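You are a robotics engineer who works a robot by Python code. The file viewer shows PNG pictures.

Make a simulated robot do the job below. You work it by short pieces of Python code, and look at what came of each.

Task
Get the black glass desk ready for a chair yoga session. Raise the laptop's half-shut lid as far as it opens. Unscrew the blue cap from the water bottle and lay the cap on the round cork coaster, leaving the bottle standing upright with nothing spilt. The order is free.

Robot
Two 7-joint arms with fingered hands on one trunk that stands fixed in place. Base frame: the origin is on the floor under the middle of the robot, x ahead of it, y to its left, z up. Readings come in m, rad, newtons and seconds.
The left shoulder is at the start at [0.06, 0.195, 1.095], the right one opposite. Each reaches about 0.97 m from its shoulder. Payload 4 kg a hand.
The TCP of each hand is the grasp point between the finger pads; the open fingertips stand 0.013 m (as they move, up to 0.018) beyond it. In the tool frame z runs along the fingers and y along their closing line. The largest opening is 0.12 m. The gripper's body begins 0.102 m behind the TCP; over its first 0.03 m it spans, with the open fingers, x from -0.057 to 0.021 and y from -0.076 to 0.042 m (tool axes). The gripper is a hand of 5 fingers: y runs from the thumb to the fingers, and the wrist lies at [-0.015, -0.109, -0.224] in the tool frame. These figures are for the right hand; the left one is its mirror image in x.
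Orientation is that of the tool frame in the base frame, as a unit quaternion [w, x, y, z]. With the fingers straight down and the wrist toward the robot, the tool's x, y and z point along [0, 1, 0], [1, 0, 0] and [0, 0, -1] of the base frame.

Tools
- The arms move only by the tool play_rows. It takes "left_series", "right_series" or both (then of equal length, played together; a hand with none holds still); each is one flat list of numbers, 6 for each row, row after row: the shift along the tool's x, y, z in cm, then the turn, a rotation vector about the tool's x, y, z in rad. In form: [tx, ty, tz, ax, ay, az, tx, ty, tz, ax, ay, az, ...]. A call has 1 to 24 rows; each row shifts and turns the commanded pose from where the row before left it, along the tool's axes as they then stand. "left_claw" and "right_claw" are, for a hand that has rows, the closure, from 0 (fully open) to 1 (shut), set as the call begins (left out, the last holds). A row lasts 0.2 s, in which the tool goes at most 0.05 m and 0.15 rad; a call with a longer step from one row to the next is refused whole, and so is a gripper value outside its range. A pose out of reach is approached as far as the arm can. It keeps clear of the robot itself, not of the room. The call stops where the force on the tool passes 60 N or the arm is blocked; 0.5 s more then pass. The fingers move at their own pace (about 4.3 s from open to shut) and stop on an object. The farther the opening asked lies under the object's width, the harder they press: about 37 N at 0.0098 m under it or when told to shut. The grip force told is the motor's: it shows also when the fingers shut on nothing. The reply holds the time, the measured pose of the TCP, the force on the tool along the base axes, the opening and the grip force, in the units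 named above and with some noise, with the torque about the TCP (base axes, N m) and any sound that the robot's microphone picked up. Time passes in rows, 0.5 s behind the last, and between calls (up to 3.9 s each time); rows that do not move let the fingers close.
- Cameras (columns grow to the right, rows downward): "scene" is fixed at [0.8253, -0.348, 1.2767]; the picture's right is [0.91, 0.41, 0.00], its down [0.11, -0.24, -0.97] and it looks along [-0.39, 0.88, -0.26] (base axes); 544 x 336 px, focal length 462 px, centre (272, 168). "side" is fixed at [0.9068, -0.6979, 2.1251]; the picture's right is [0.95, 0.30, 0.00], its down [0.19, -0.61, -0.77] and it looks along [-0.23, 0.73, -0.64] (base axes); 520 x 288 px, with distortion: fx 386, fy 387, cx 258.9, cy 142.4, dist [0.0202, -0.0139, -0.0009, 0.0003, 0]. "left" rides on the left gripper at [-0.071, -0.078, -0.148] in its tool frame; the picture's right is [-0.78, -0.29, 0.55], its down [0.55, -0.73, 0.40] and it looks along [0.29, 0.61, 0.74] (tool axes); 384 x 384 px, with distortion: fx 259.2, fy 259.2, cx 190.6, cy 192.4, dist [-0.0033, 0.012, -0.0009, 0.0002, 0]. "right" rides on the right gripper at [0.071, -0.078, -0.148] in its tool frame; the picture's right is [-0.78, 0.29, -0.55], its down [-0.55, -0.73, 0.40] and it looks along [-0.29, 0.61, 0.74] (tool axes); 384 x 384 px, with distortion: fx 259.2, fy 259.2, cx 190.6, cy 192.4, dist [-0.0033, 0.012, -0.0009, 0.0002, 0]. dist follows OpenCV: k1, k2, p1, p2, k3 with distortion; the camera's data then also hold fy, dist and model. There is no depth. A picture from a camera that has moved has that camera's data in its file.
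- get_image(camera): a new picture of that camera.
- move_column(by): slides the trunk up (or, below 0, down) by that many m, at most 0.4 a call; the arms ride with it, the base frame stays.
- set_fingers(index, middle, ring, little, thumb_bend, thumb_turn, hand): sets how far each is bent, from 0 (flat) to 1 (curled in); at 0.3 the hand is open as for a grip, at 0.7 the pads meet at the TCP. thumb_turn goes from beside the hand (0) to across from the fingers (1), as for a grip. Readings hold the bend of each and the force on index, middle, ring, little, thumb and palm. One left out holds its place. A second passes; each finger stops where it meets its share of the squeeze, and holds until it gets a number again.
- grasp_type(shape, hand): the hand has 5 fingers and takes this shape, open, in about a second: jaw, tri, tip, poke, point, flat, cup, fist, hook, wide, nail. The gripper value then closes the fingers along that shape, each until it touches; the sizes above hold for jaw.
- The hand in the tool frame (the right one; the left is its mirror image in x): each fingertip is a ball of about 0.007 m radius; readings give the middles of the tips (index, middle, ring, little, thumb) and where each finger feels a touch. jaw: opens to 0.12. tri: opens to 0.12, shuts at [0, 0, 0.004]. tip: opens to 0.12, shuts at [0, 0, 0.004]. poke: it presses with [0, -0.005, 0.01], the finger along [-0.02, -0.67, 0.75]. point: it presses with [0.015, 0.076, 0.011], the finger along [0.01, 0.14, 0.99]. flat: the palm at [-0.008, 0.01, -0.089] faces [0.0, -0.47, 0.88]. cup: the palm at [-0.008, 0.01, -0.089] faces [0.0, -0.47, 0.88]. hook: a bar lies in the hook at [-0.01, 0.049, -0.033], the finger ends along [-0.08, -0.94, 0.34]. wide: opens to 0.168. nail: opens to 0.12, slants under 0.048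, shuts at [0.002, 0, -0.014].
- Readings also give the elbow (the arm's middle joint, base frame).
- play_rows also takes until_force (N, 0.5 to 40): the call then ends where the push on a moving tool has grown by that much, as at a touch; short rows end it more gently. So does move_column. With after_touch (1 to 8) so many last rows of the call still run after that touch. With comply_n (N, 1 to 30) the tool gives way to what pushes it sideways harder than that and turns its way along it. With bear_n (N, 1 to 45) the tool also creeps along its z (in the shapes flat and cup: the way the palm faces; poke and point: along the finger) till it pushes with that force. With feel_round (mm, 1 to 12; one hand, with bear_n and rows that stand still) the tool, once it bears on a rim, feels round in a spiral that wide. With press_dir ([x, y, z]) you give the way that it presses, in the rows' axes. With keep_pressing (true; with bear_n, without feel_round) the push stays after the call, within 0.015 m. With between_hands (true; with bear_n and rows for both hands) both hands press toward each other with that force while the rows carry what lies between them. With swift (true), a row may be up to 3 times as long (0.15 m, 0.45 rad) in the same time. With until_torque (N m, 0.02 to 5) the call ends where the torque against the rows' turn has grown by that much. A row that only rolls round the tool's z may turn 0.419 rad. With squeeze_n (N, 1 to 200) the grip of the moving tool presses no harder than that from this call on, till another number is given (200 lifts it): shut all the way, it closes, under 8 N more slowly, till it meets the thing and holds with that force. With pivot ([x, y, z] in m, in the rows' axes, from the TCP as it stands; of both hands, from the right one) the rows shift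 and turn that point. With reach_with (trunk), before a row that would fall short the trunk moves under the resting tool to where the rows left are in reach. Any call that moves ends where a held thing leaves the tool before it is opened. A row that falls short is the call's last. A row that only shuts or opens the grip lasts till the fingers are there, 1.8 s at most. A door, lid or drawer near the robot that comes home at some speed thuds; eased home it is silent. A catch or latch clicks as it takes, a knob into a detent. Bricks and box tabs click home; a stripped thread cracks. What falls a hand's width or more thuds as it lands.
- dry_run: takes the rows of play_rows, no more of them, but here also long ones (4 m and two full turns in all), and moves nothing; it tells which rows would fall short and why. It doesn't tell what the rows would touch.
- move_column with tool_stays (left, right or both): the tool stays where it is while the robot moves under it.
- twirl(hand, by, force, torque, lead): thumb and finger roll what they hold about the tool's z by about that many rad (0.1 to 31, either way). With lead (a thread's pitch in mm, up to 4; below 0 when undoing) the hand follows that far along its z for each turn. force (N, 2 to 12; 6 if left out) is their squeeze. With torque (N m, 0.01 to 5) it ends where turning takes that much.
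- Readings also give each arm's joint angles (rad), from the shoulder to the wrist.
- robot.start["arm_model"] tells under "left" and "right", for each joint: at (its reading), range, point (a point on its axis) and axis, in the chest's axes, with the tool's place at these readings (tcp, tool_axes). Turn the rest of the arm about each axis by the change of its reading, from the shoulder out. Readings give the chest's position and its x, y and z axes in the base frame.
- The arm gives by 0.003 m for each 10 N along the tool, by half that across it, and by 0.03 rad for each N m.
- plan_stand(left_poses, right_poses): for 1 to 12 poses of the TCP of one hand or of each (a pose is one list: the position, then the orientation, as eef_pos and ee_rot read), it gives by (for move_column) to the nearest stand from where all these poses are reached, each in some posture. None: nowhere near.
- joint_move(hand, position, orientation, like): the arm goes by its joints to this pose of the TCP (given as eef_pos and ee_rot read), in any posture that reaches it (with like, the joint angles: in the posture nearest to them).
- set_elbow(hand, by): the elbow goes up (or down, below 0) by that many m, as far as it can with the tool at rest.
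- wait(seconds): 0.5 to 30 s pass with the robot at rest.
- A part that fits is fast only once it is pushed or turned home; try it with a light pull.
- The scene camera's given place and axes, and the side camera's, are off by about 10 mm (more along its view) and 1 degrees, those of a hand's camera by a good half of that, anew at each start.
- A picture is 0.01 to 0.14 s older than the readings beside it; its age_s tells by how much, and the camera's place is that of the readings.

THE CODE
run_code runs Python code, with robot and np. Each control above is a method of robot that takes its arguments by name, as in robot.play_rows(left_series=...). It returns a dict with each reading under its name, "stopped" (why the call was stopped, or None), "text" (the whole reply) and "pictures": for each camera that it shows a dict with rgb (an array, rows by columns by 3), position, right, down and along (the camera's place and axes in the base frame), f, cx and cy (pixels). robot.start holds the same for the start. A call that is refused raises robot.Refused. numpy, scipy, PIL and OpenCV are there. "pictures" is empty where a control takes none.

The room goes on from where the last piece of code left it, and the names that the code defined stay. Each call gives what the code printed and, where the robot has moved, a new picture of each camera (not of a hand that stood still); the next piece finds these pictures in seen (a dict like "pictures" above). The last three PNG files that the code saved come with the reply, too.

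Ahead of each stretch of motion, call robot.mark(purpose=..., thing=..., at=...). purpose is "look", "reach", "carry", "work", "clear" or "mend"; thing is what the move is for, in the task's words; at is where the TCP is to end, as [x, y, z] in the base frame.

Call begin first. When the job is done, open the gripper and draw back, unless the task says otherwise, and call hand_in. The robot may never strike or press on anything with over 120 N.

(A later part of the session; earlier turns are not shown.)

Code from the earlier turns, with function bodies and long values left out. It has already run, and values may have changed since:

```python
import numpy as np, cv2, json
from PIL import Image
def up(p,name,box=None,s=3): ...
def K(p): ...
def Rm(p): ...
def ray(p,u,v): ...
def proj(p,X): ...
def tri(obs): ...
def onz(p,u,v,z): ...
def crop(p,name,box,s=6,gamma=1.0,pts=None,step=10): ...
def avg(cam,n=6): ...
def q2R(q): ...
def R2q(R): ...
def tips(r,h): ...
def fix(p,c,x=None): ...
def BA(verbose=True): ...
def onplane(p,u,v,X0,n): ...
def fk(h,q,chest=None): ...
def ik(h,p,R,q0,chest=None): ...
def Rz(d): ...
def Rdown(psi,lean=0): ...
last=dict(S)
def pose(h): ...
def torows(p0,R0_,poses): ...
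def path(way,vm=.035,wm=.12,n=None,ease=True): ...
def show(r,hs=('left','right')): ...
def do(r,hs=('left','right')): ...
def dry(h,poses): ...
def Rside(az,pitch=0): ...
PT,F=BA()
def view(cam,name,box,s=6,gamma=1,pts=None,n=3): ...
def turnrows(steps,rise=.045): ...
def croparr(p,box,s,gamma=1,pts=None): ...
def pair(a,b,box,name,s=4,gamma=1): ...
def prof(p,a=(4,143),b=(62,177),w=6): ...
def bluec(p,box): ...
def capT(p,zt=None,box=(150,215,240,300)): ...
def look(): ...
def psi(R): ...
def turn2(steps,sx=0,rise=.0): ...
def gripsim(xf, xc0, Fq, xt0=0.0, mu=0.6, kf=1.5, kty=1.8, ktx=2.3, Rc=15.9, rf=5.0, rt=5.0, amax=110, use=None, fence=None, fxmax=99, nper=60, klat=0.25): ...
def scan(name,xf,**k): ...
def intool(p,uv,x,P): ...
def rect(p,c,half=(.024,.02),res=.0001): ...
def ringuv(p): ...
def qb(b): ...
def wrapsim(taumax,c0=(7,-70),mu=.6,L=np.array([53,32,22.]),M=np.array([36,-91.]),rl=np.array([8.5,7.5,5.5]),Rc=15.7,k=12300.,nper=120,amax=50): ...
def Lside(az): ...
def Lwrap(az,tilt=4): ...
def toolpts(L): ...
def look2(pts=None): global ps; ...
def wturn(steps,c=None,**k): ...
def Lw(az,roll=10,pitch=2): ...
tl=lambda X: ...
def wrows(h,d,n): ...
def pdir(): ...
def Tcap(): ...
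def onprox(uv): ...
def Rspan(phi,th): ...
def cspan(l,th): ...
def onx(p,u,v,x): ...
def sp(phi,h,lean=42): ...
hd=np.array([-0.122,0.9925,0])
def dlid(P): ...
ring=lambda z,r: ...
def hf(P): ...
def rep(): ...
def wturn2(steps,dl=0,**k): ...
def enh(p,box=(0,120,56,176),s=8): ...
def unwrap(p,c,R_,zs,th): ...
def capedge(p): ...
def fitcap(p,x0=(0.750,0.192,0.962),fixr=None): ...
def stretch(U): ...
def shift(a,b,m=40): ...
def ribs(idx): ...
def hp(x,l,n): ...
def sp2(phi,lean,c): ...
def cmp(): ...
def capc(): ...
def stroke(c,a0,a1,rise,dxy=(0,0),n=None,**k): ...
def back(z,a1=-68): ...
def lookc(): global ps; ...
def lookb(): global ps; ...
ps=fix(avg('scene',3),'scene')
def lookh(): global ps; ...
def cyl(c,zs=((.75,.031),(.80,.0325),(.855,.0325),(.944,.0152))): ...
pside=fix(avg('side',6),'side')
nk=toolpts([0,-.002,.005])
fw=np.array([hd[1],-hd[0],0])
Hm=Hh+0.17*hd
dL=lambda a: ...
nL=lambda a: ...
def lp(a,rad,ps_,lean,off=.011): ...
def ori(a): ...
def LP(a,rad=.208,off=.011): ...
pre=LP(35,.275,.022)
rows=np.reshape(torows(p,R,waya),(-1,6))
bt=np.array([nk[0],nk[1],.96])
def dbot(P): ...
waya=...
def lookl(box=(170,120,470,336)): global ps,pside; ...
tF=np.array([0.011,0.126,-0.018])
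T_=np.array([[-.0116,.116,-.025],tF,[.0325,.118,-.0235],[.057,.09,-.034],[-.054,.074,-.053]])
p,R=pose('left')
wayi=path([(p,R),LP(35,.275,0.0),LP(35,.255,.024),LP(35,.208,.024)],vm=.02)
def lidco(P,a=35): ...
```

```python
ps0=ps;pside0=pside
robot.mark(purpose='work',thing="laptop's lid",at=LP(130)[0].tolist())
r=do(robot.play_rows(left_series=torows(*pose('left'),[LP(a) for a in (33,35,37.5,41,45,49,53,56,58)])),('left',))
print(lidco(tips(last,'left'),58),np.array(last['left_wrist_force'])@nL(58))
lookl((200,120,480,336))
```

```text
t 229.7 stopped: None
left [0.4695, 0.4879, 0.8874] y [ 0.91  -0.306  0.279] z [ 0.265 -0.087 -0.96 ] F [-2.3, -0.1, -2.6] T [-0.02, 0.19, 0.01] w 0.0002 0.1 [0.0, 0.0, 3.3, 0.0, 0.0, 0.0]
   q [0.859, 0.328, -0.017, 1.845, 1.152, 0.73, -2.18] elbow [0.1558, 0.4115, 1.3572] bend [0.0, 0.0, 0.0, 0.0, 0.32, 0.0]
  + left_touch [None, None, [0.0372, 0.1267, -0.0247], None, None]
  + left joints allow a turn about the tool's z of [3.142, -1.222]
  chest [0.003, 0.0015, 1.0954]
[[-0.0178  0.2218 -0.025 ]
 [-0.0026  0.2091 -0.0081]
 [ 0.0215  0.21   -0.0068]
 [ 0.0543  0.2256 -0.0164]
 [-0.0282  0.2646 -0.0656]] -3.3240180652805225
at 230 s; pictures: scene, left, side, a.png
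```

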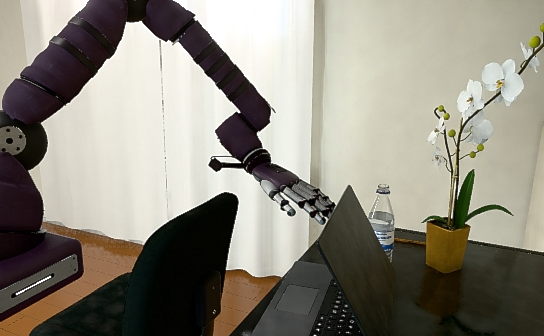

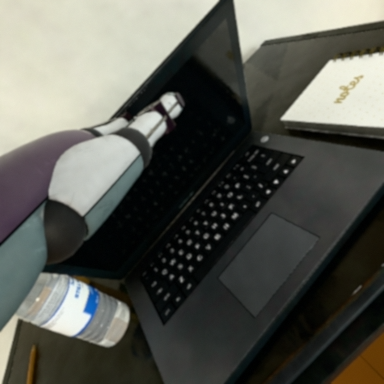

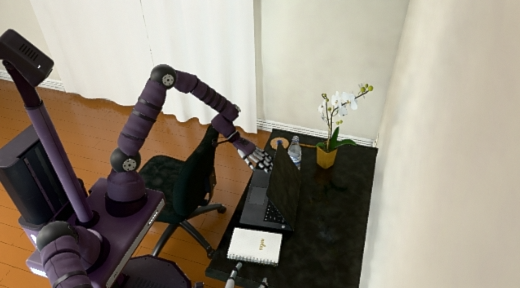

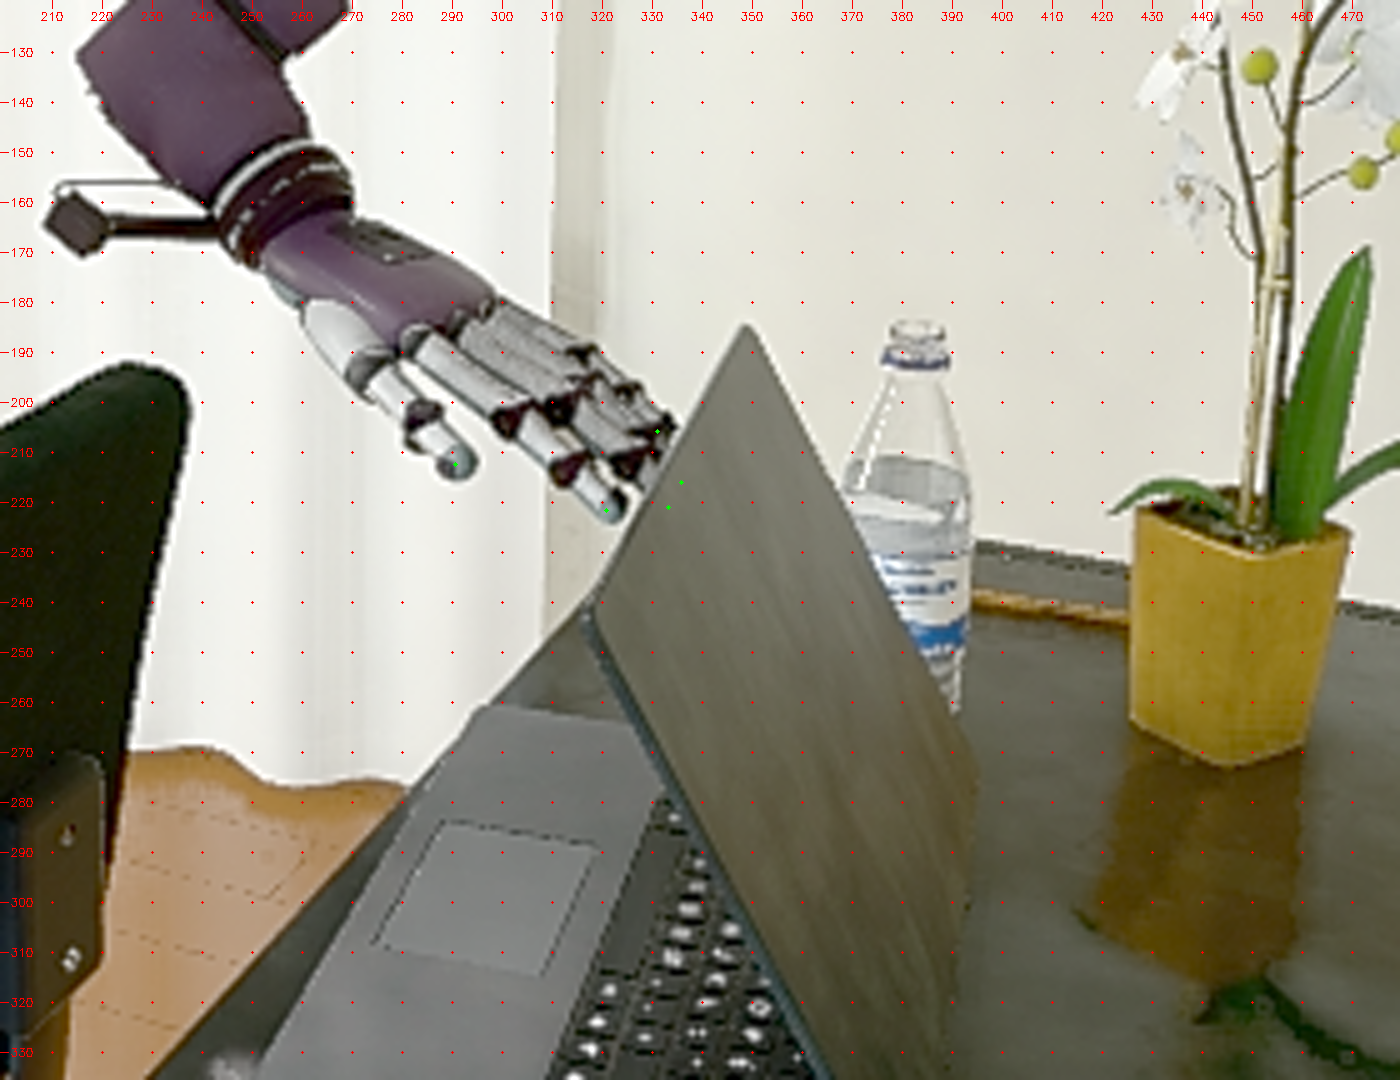

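```python
ps1=ps
r=do(robot.play_rows(left_series=torows(*pose('left'),[LP(a) for a in (60,63,67,72,77,82,87,92,96,99,100.5)])),('left',))
print(lidco(tips(last,'left'),100.5),np.array(last['left_wrist_force'])@nL(100.5))
lookl((240,120,540,336))
```

```text
t 232.6 stopped: None
left [0.6102, 0.4656, 0.9318] y [0.974 0.034 0.225] z [ 0.225  0.012 -0.974] F [-2.2, -0.3, -0.2] T [0.02, -0.02, 0.0] w 0.0002 0.1 [0.0, 2.1, 0.0, 0.0, 0.1, 0.0]
   q [0.419, 0.379, -0.087, 1.714, 0.97, 0.204, -1.491] elbow [0.2088, 0.3686, 1.367] bend [0.0, 0.0, 0.0, 0.0, 0.32, 0.0]
  + left_touch [None, [0.0165, 0.1353, -0.0183], None, None, None]
  + left joints allow a turn about the tool's z of [3.316, -0.524]
  chest [0.0033, 0.0012, 1.0953]
[[-0.0222  0.2124 -0.0239]
 [-0.0003  0.2085 -0.0097]
 [ 0.0223  0.2132 -0.0175]
 [ 0.0471  0.2181 -0.0452]
 [-0.0521  0.2205 -0.0751]] -2.1464771151843065
at 233 s; pictures: scene, left, side, a.png
```

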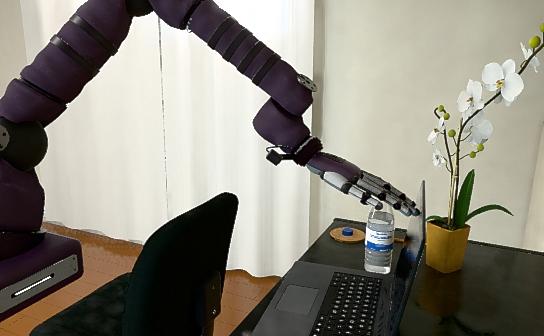

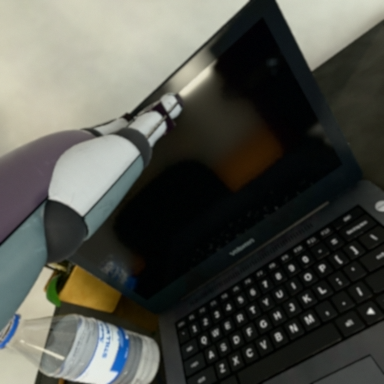

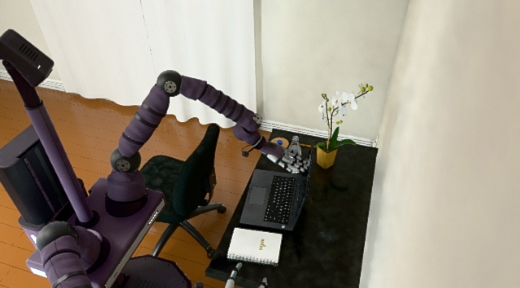

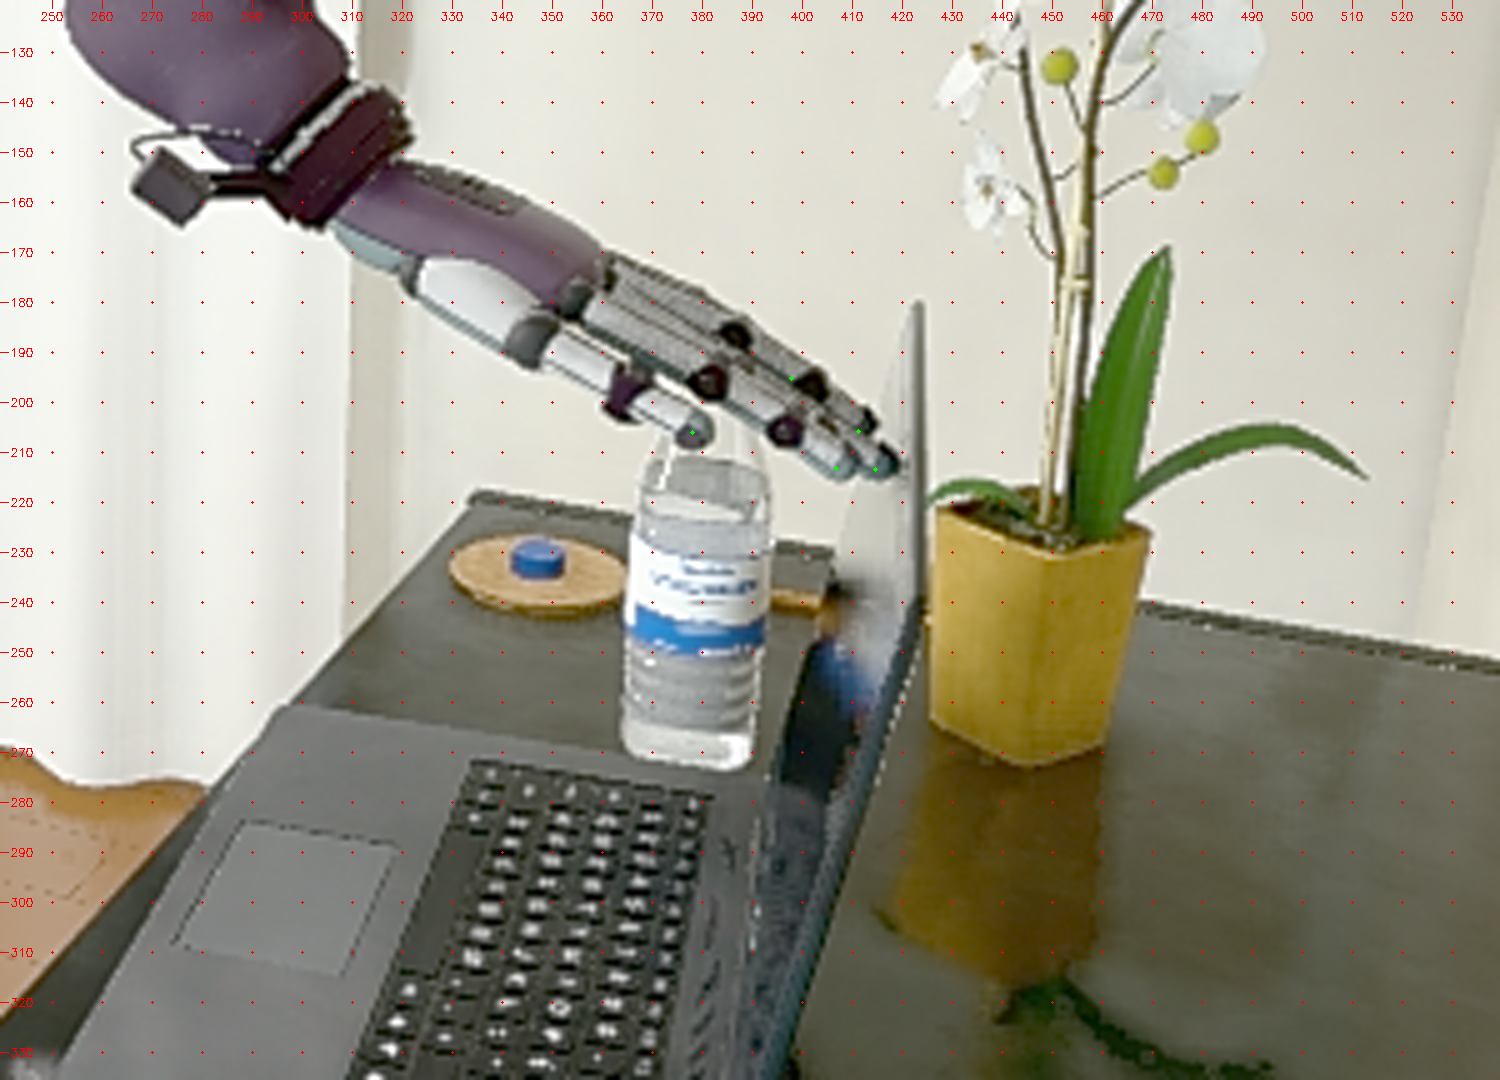

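```python
ps2=ps
def ang():
    q=tips(last,'left')[1]-Hm;a=np.degrees(np.arctan2(q[2],-q@fw));return a+np.degrees(.011/.208)
print(ang())
r=do(robot.play_rows(left_series=torows(*pose('left'),[LP(a,.207) for a in np.arange(102,129,1.5)]),until_force=1.4),('left',))
a=ang();print(a,lidco(tips(last,'left'),a)[1],np.array(last['left_wrist_force'])@nL(a))
lookl((240,120,540,336))
```

```text
100.85597410153616
t 237.8 stopped: None
left [0.699, 0.4655, 0.9011] y [0.975 0.147 0.168] z [ 0.167  0.02  -0.986] F [-0.9, 0.7, 1.5] T [0.01, -0.21, -0.01] w 0.0002 0.1 [0.0, 1.1, 0.0, 0.0, 0.1, 0.0]
   q [0.082, 0.681, -0.436, 1.414, 0.798, 0.225, -1.002] elbow [0.305, 0.3145, 1.3195] bend [0.0, 0.0, 0.0, 0.0, 0.32, 0.0]
  + left_touch [None, [0.0093, 0.1339, -0.0173], None, None, None]
  + left joints allow a turn about the tool's z of [1.571, -2.269]
  chest [0.0027, 0.0014, 1.095]
127.6998629448052 [ 0.0014  0.2091 -0.0111] -1.5564788341283324
at 238 s; pictures: scene, left, side, a.png
```

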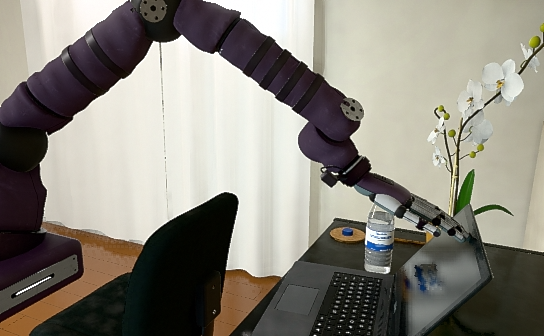

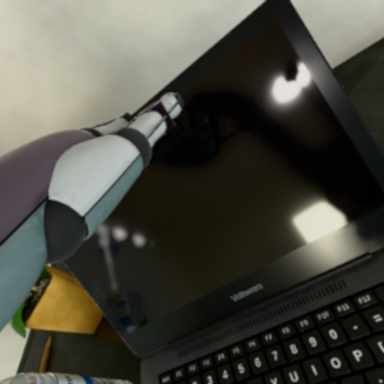

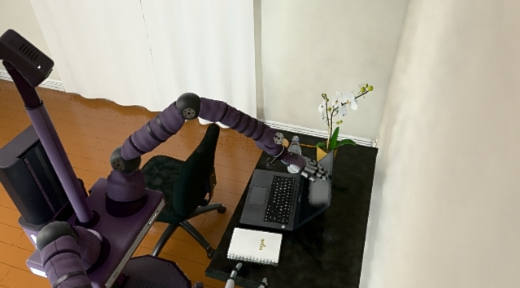

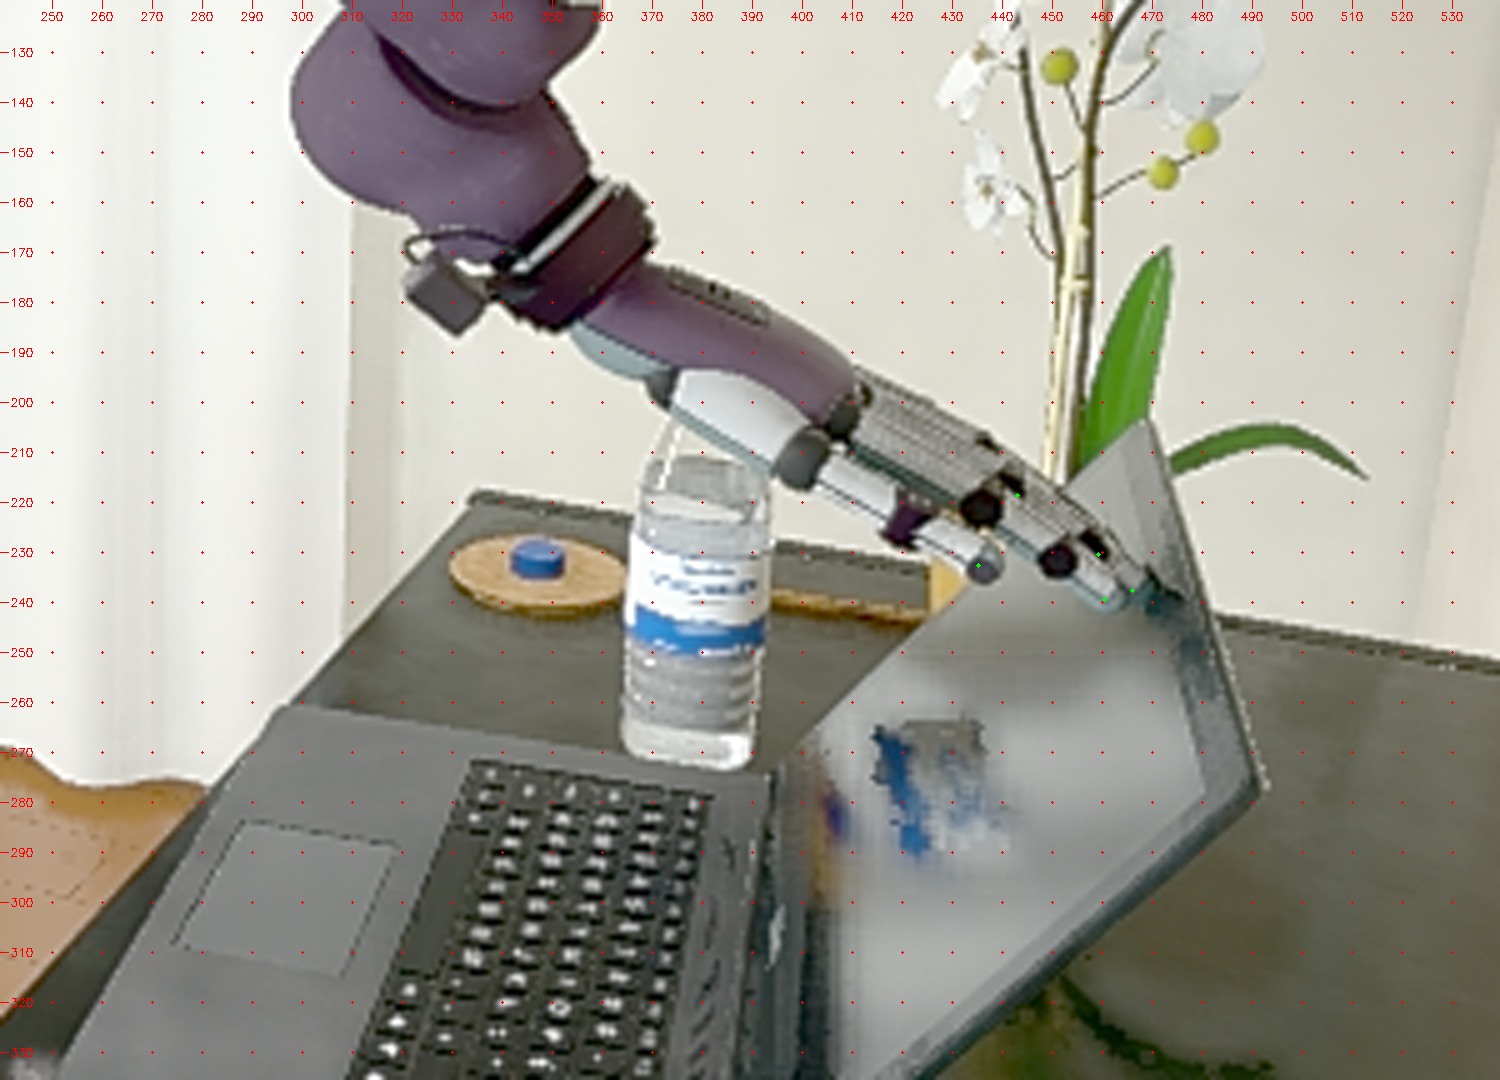

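```python
ps3=ps
r=do(robot.play_rows(left_series=torows(*pose('left'),[LP(a,.208) for a in np.arange(128.7,146,1.0)]),until_force=1.6),('left',))
a=ang();print(a,lidco(tips(last,'left'),a)[1],np.array(last['left_wrist_force'])@nL(a))
lookl((240,120,540,336))
```

```text
t 239.6 stopped: stopped in row 6 (left hand): the force on the tool changed by as much as was asked; the commanded pose now lies on the row's line, as far along as the tool got
left [0.7122, 0.464, 0.895] y [0.977 0.151 0.15 ] z [ 0.148  0.026 -0.989] F [-0.5, 0.1, -0.1] T [0.03, -0.1, 0.04] w 0.0002 0.1 [0.0, 0.6, 0.0, 0.0, 0.1, 0.1]
   q [0.04, 0.737, -0.492, 1.361, 0.768, 0.25, -0.925] elbow [0.3207, 0.3026, 1.3112] bend [0.0, 0.0, 0.0, 0.0, 0.32, 0.0]
  + left_touch [None, [0.0097, 0.1321, -0.0156], None, None, None]
  + left joints allow a turn about the tool's z of [1.396, -2.094]
  + stopped in row 6 (left hand) the force on the tool changed by as much as was asked; the commanded pose now lies on the row's line, as far along as the tool got
  chest [0.0029, 0.0013, 1.0949]
132.00932589511726 [-0.0014  0.2106 -0.0111] -0.2927413730452694
at 240 s; pictures: scene, left, side, a.png
```

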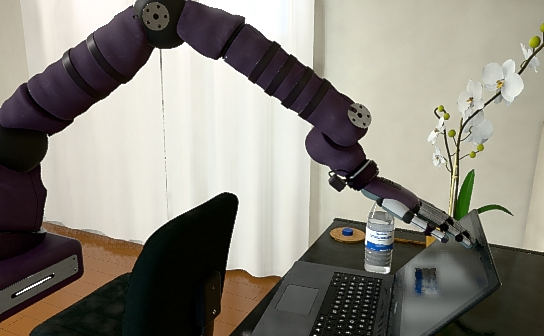

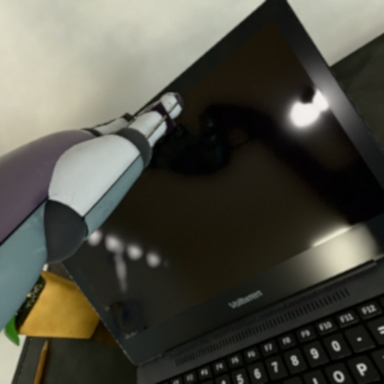

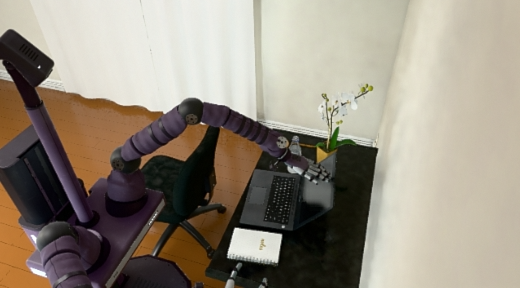

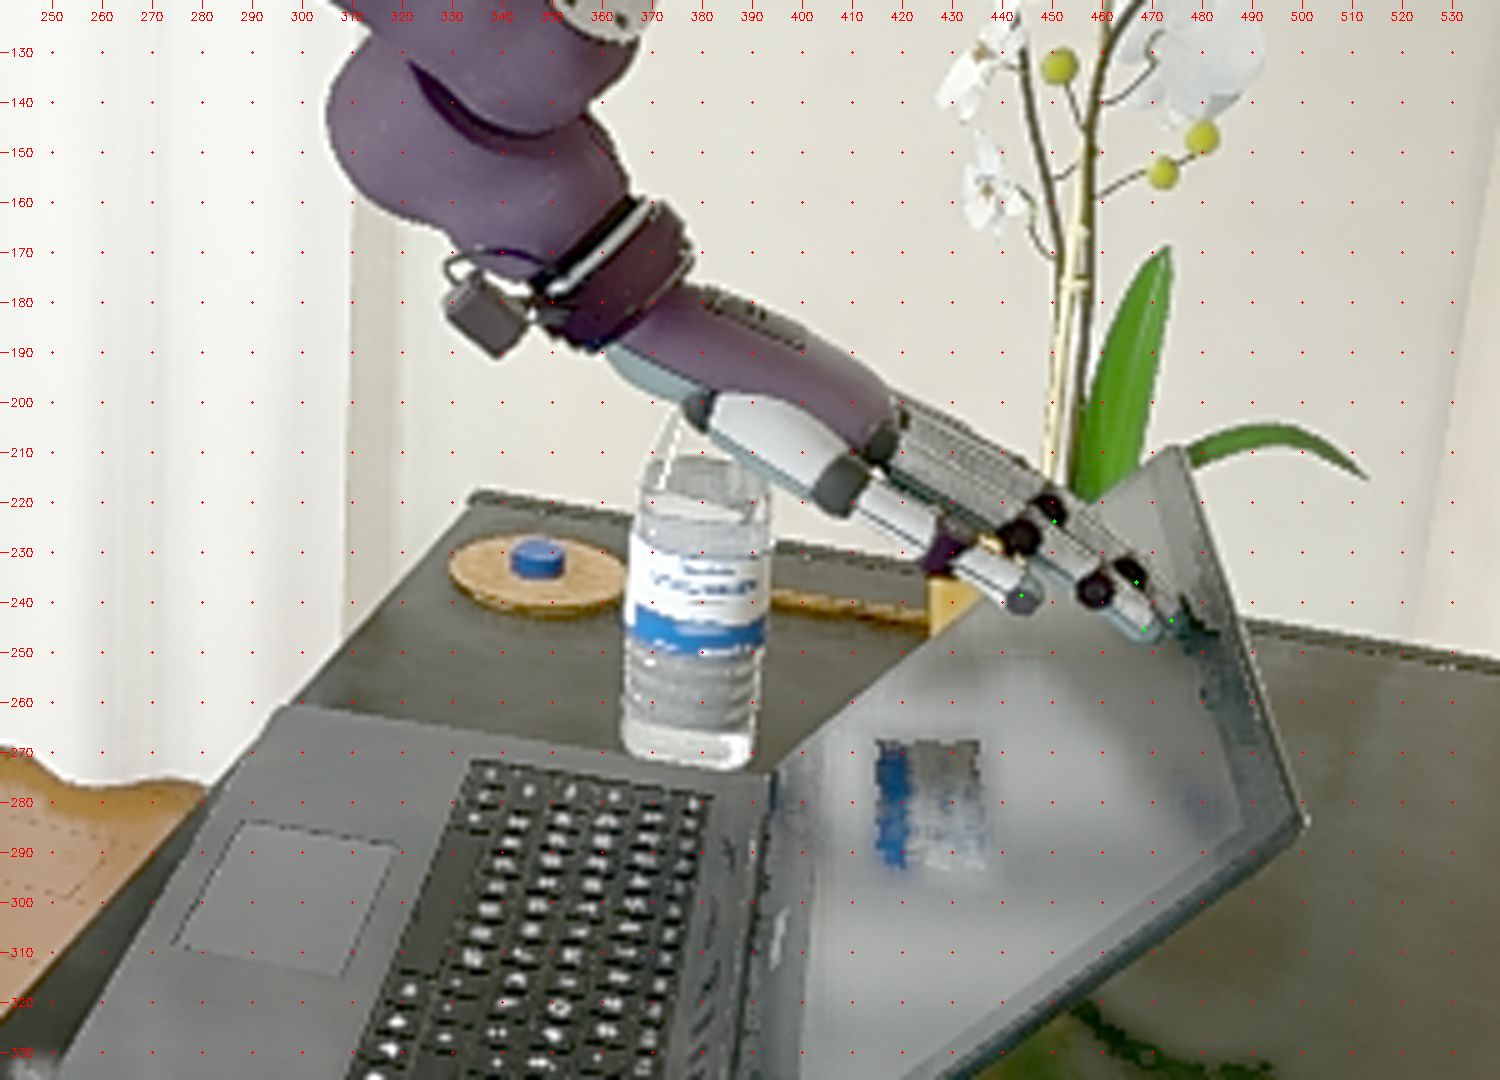

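```python
ps4=ps;p,R=pose('left')
r=do(robot.play_rows(left_series=wrows('left',0.009*nL(133),6),until_force=3.2),('left',))
a=ang();print(a,lidco(tips(last,'left'),a)[1],np.array(last['left_wrist_force'])@nL(a))
lookl((240,120,540,336))
d=np.abs(ps['rgb'].astype(float)-ps4['rgb'].astype(float)).mean(2);Image.fromarray(cv2.resize(np.clip(d*8,0,255).astype(np.uint8)[120:,240:],None,fx=4,fy=4)).save('b.png')
```

```text
t 241.2 stopped: None
left [0.7172, 0.4653, 0.8885] y [0.978 0.151 0.147] z [ 0.145  0.022 -0.989] F [-2.2, 0.5, 1.5] T [0.08, -0.3, 0.0] w 0.0002 0.2 [0.0, 3.3, 0.0, 0.0, 0.0, 0.0]
   q [0.047, 0.763, -0.49, 1.333, 0.766, 0.255, -0.913] elbow [0.3281, 0.3049, 1.3018] bend [0.0, 0.0, 0.0, 0.0, 0.32, 0.0]
  + left_touch [None, [0.0095, 0.1352, -0.0176], None, None, None]
  + left joints allow a turn about the tool's z of [1.396, -2.094]
  chest [0.0026, 0.0013, 1.095]
134.5026925430153 [ 0.0004  0.2088 -0.0111] -2.565218337762807
at 241 s; pictures: scene, left, side, a.png, b.png
```

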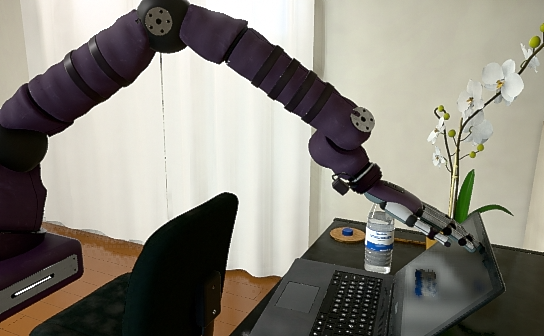

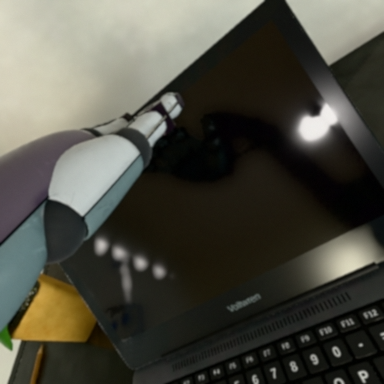

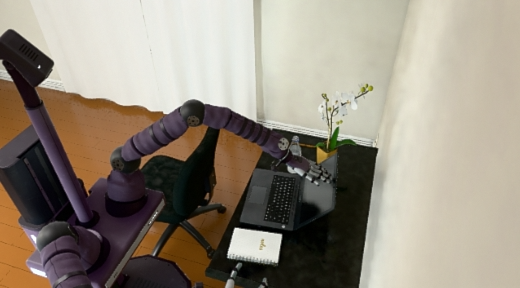

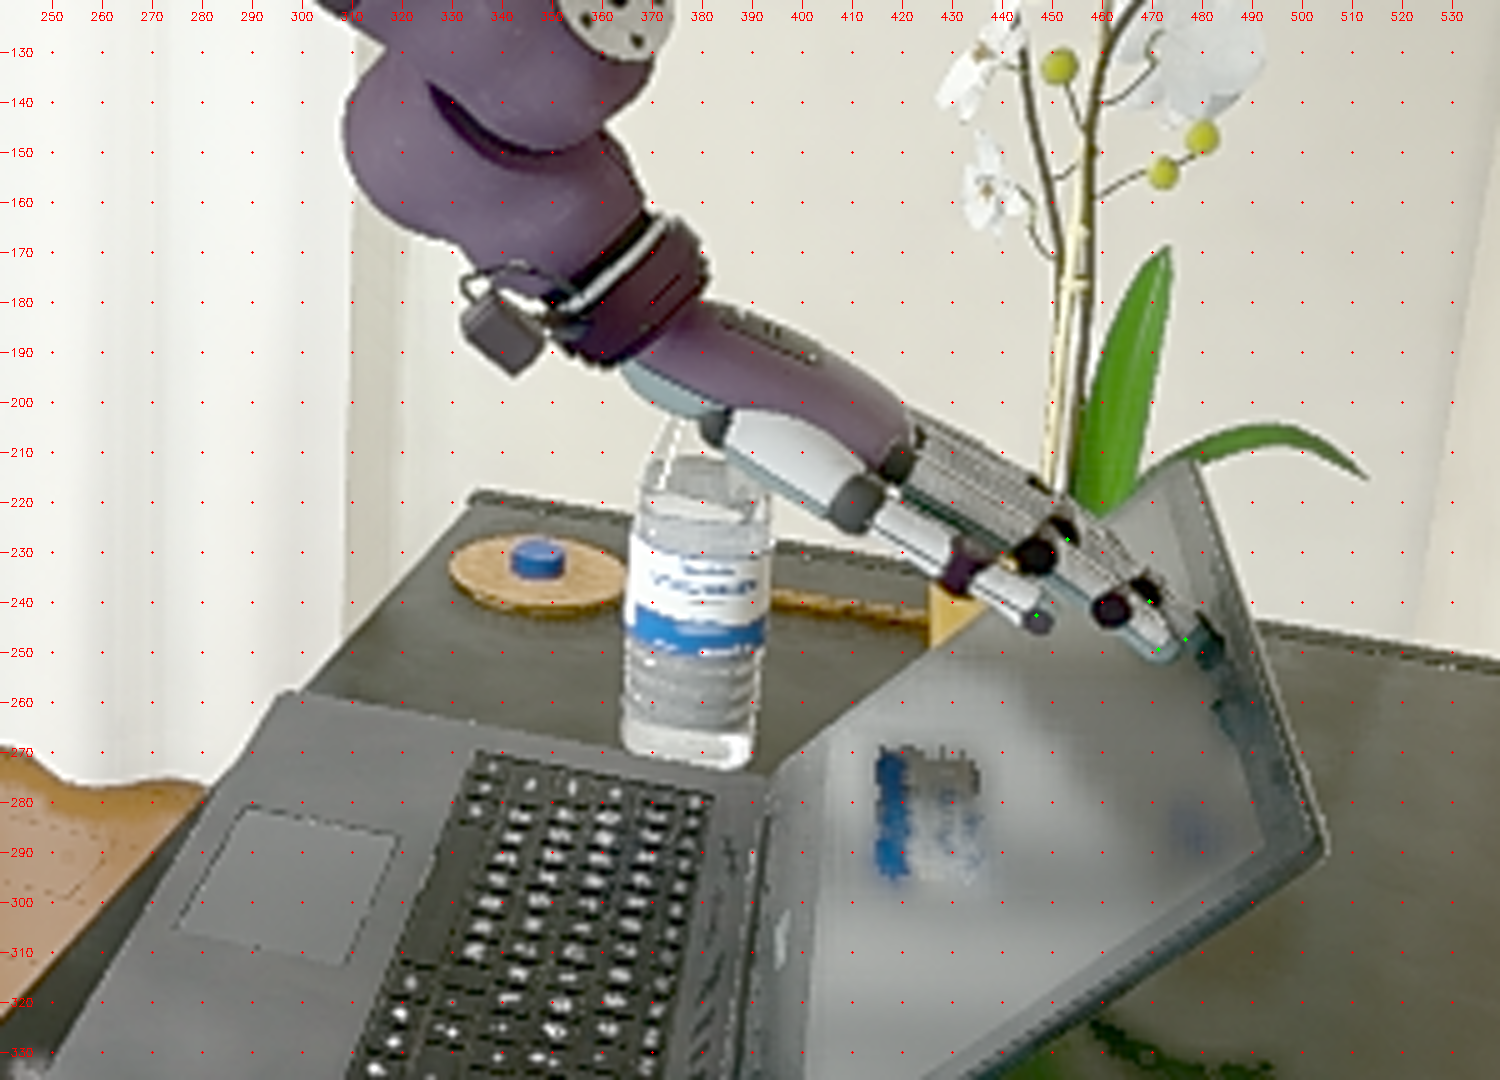

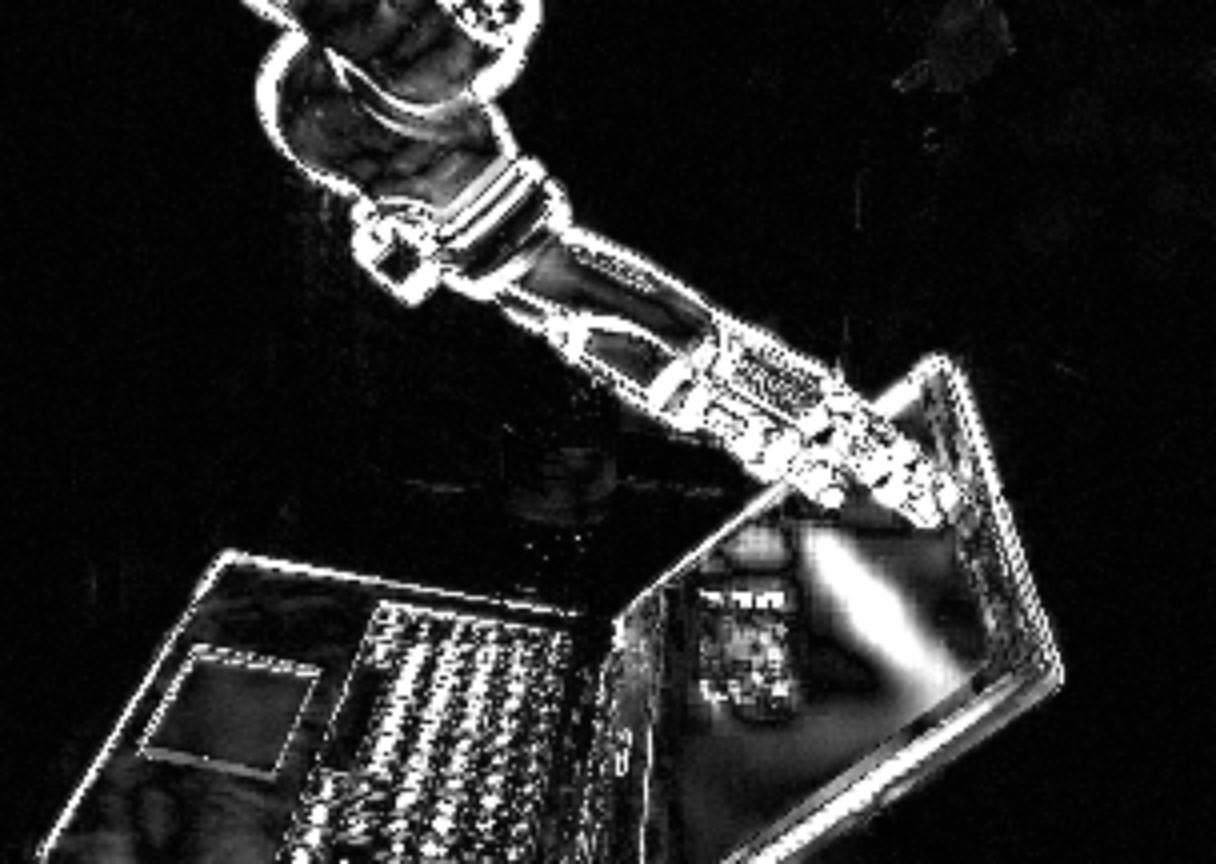

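```python
p,R=pose('left');p1=p-0.013*nL(133)
wayw=path([(p1,R),(p1-0.05*nL(133),R),(np.array([.53,.43,1.03]),Rdown(0,5))],vm=.03)
poses=[(p-0.013*nL(133)*f,R) for f in np.arange(1,11)/10]+wayw
print(len(poses));dry('left',poses)
robot.mark(purpose='clear',thing="laptop's lid",at=poses[-1][0].tolist())
r=do(robot.play_rows(left_series=torows(p,R,poses)))
print([l for l in r['text'].split('\n') if 'sound' in l or 'heard' in l])
lookl((240,120,540,336))
d=np.abs(ps['rgb'].astype(float)-ps4['rgb'].astype(float)).mean(2);d0=np.abs(ps['rgb'].astype(float)-F['scene']['rgb'].astype(float)).mean(2)
Image.fromarray(cv2.resize(np.clip(np.hstack([d[:,240:],d0[:,240:]])*6,0,255).astype(np.uint8),None,fx=3,fy=3)).save('b.png')
Image.fromarray(np.hstack([croparr(q,(150,70,390,288),4,.7) for q in (F['side'],pside)])).save('c.png')
```

```text
20
every row is in reach
left fingertips at the last pose, as now bent (base frame): [[0.646, 0.417, 1.067], [0.659, 0.44, 1.062], [0.648, 0.462, 1.066], [0.622, 0.485, 1.079], [0.603, 0.383, 1.091]]
t 246.5 stopped: None
left [0.5316, 0.4305, 1.0321] y [ 0.997 -0.004  0.083] z [ 0.083 -0.002 -0.997] F [0.3, 0.1, -0.1] T [-0.01, 0.0, -0.04] w 0.0002 0.1 [0.0, 0.0, 0.0, 0.0, 0.1, 0.0]
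   q [-0.682, 0.108, -1.072, 1.944, 0.243, 0.356, -0.675] elbow [0.1227, 0.3061, 1.4266] bend [0.0, 0.0, 0.0, 0.0, 0.32, 0.0]
right [0.6413, 0.0019, 0.875] y [ 0.954 -0.299  0.028] z [0.299 0.954 0.002] F [0.9, 0.3, 0.3] T [0.01, 0.01, 0.0] w 0.0962 0.1 [0.1, 0.0, 0.1, 0.1, 0.1, 0.0]
   q [0.663, 1.258, 0.475, 1.724, 2.0, 0.902, -1.902] elbow [0.3434, -0.4057, 1.1001] bend [0.38, 0.38, 0.38, 0.38, 0.38, 0.98]
  + left joints allow a turn about the tool's z of [3.316, -3.665]
  chest [0.0022, 0.0013, 1.0949]
[]
at 246 s; pictures: scene, left, side, a.png, b.png, c.png
```

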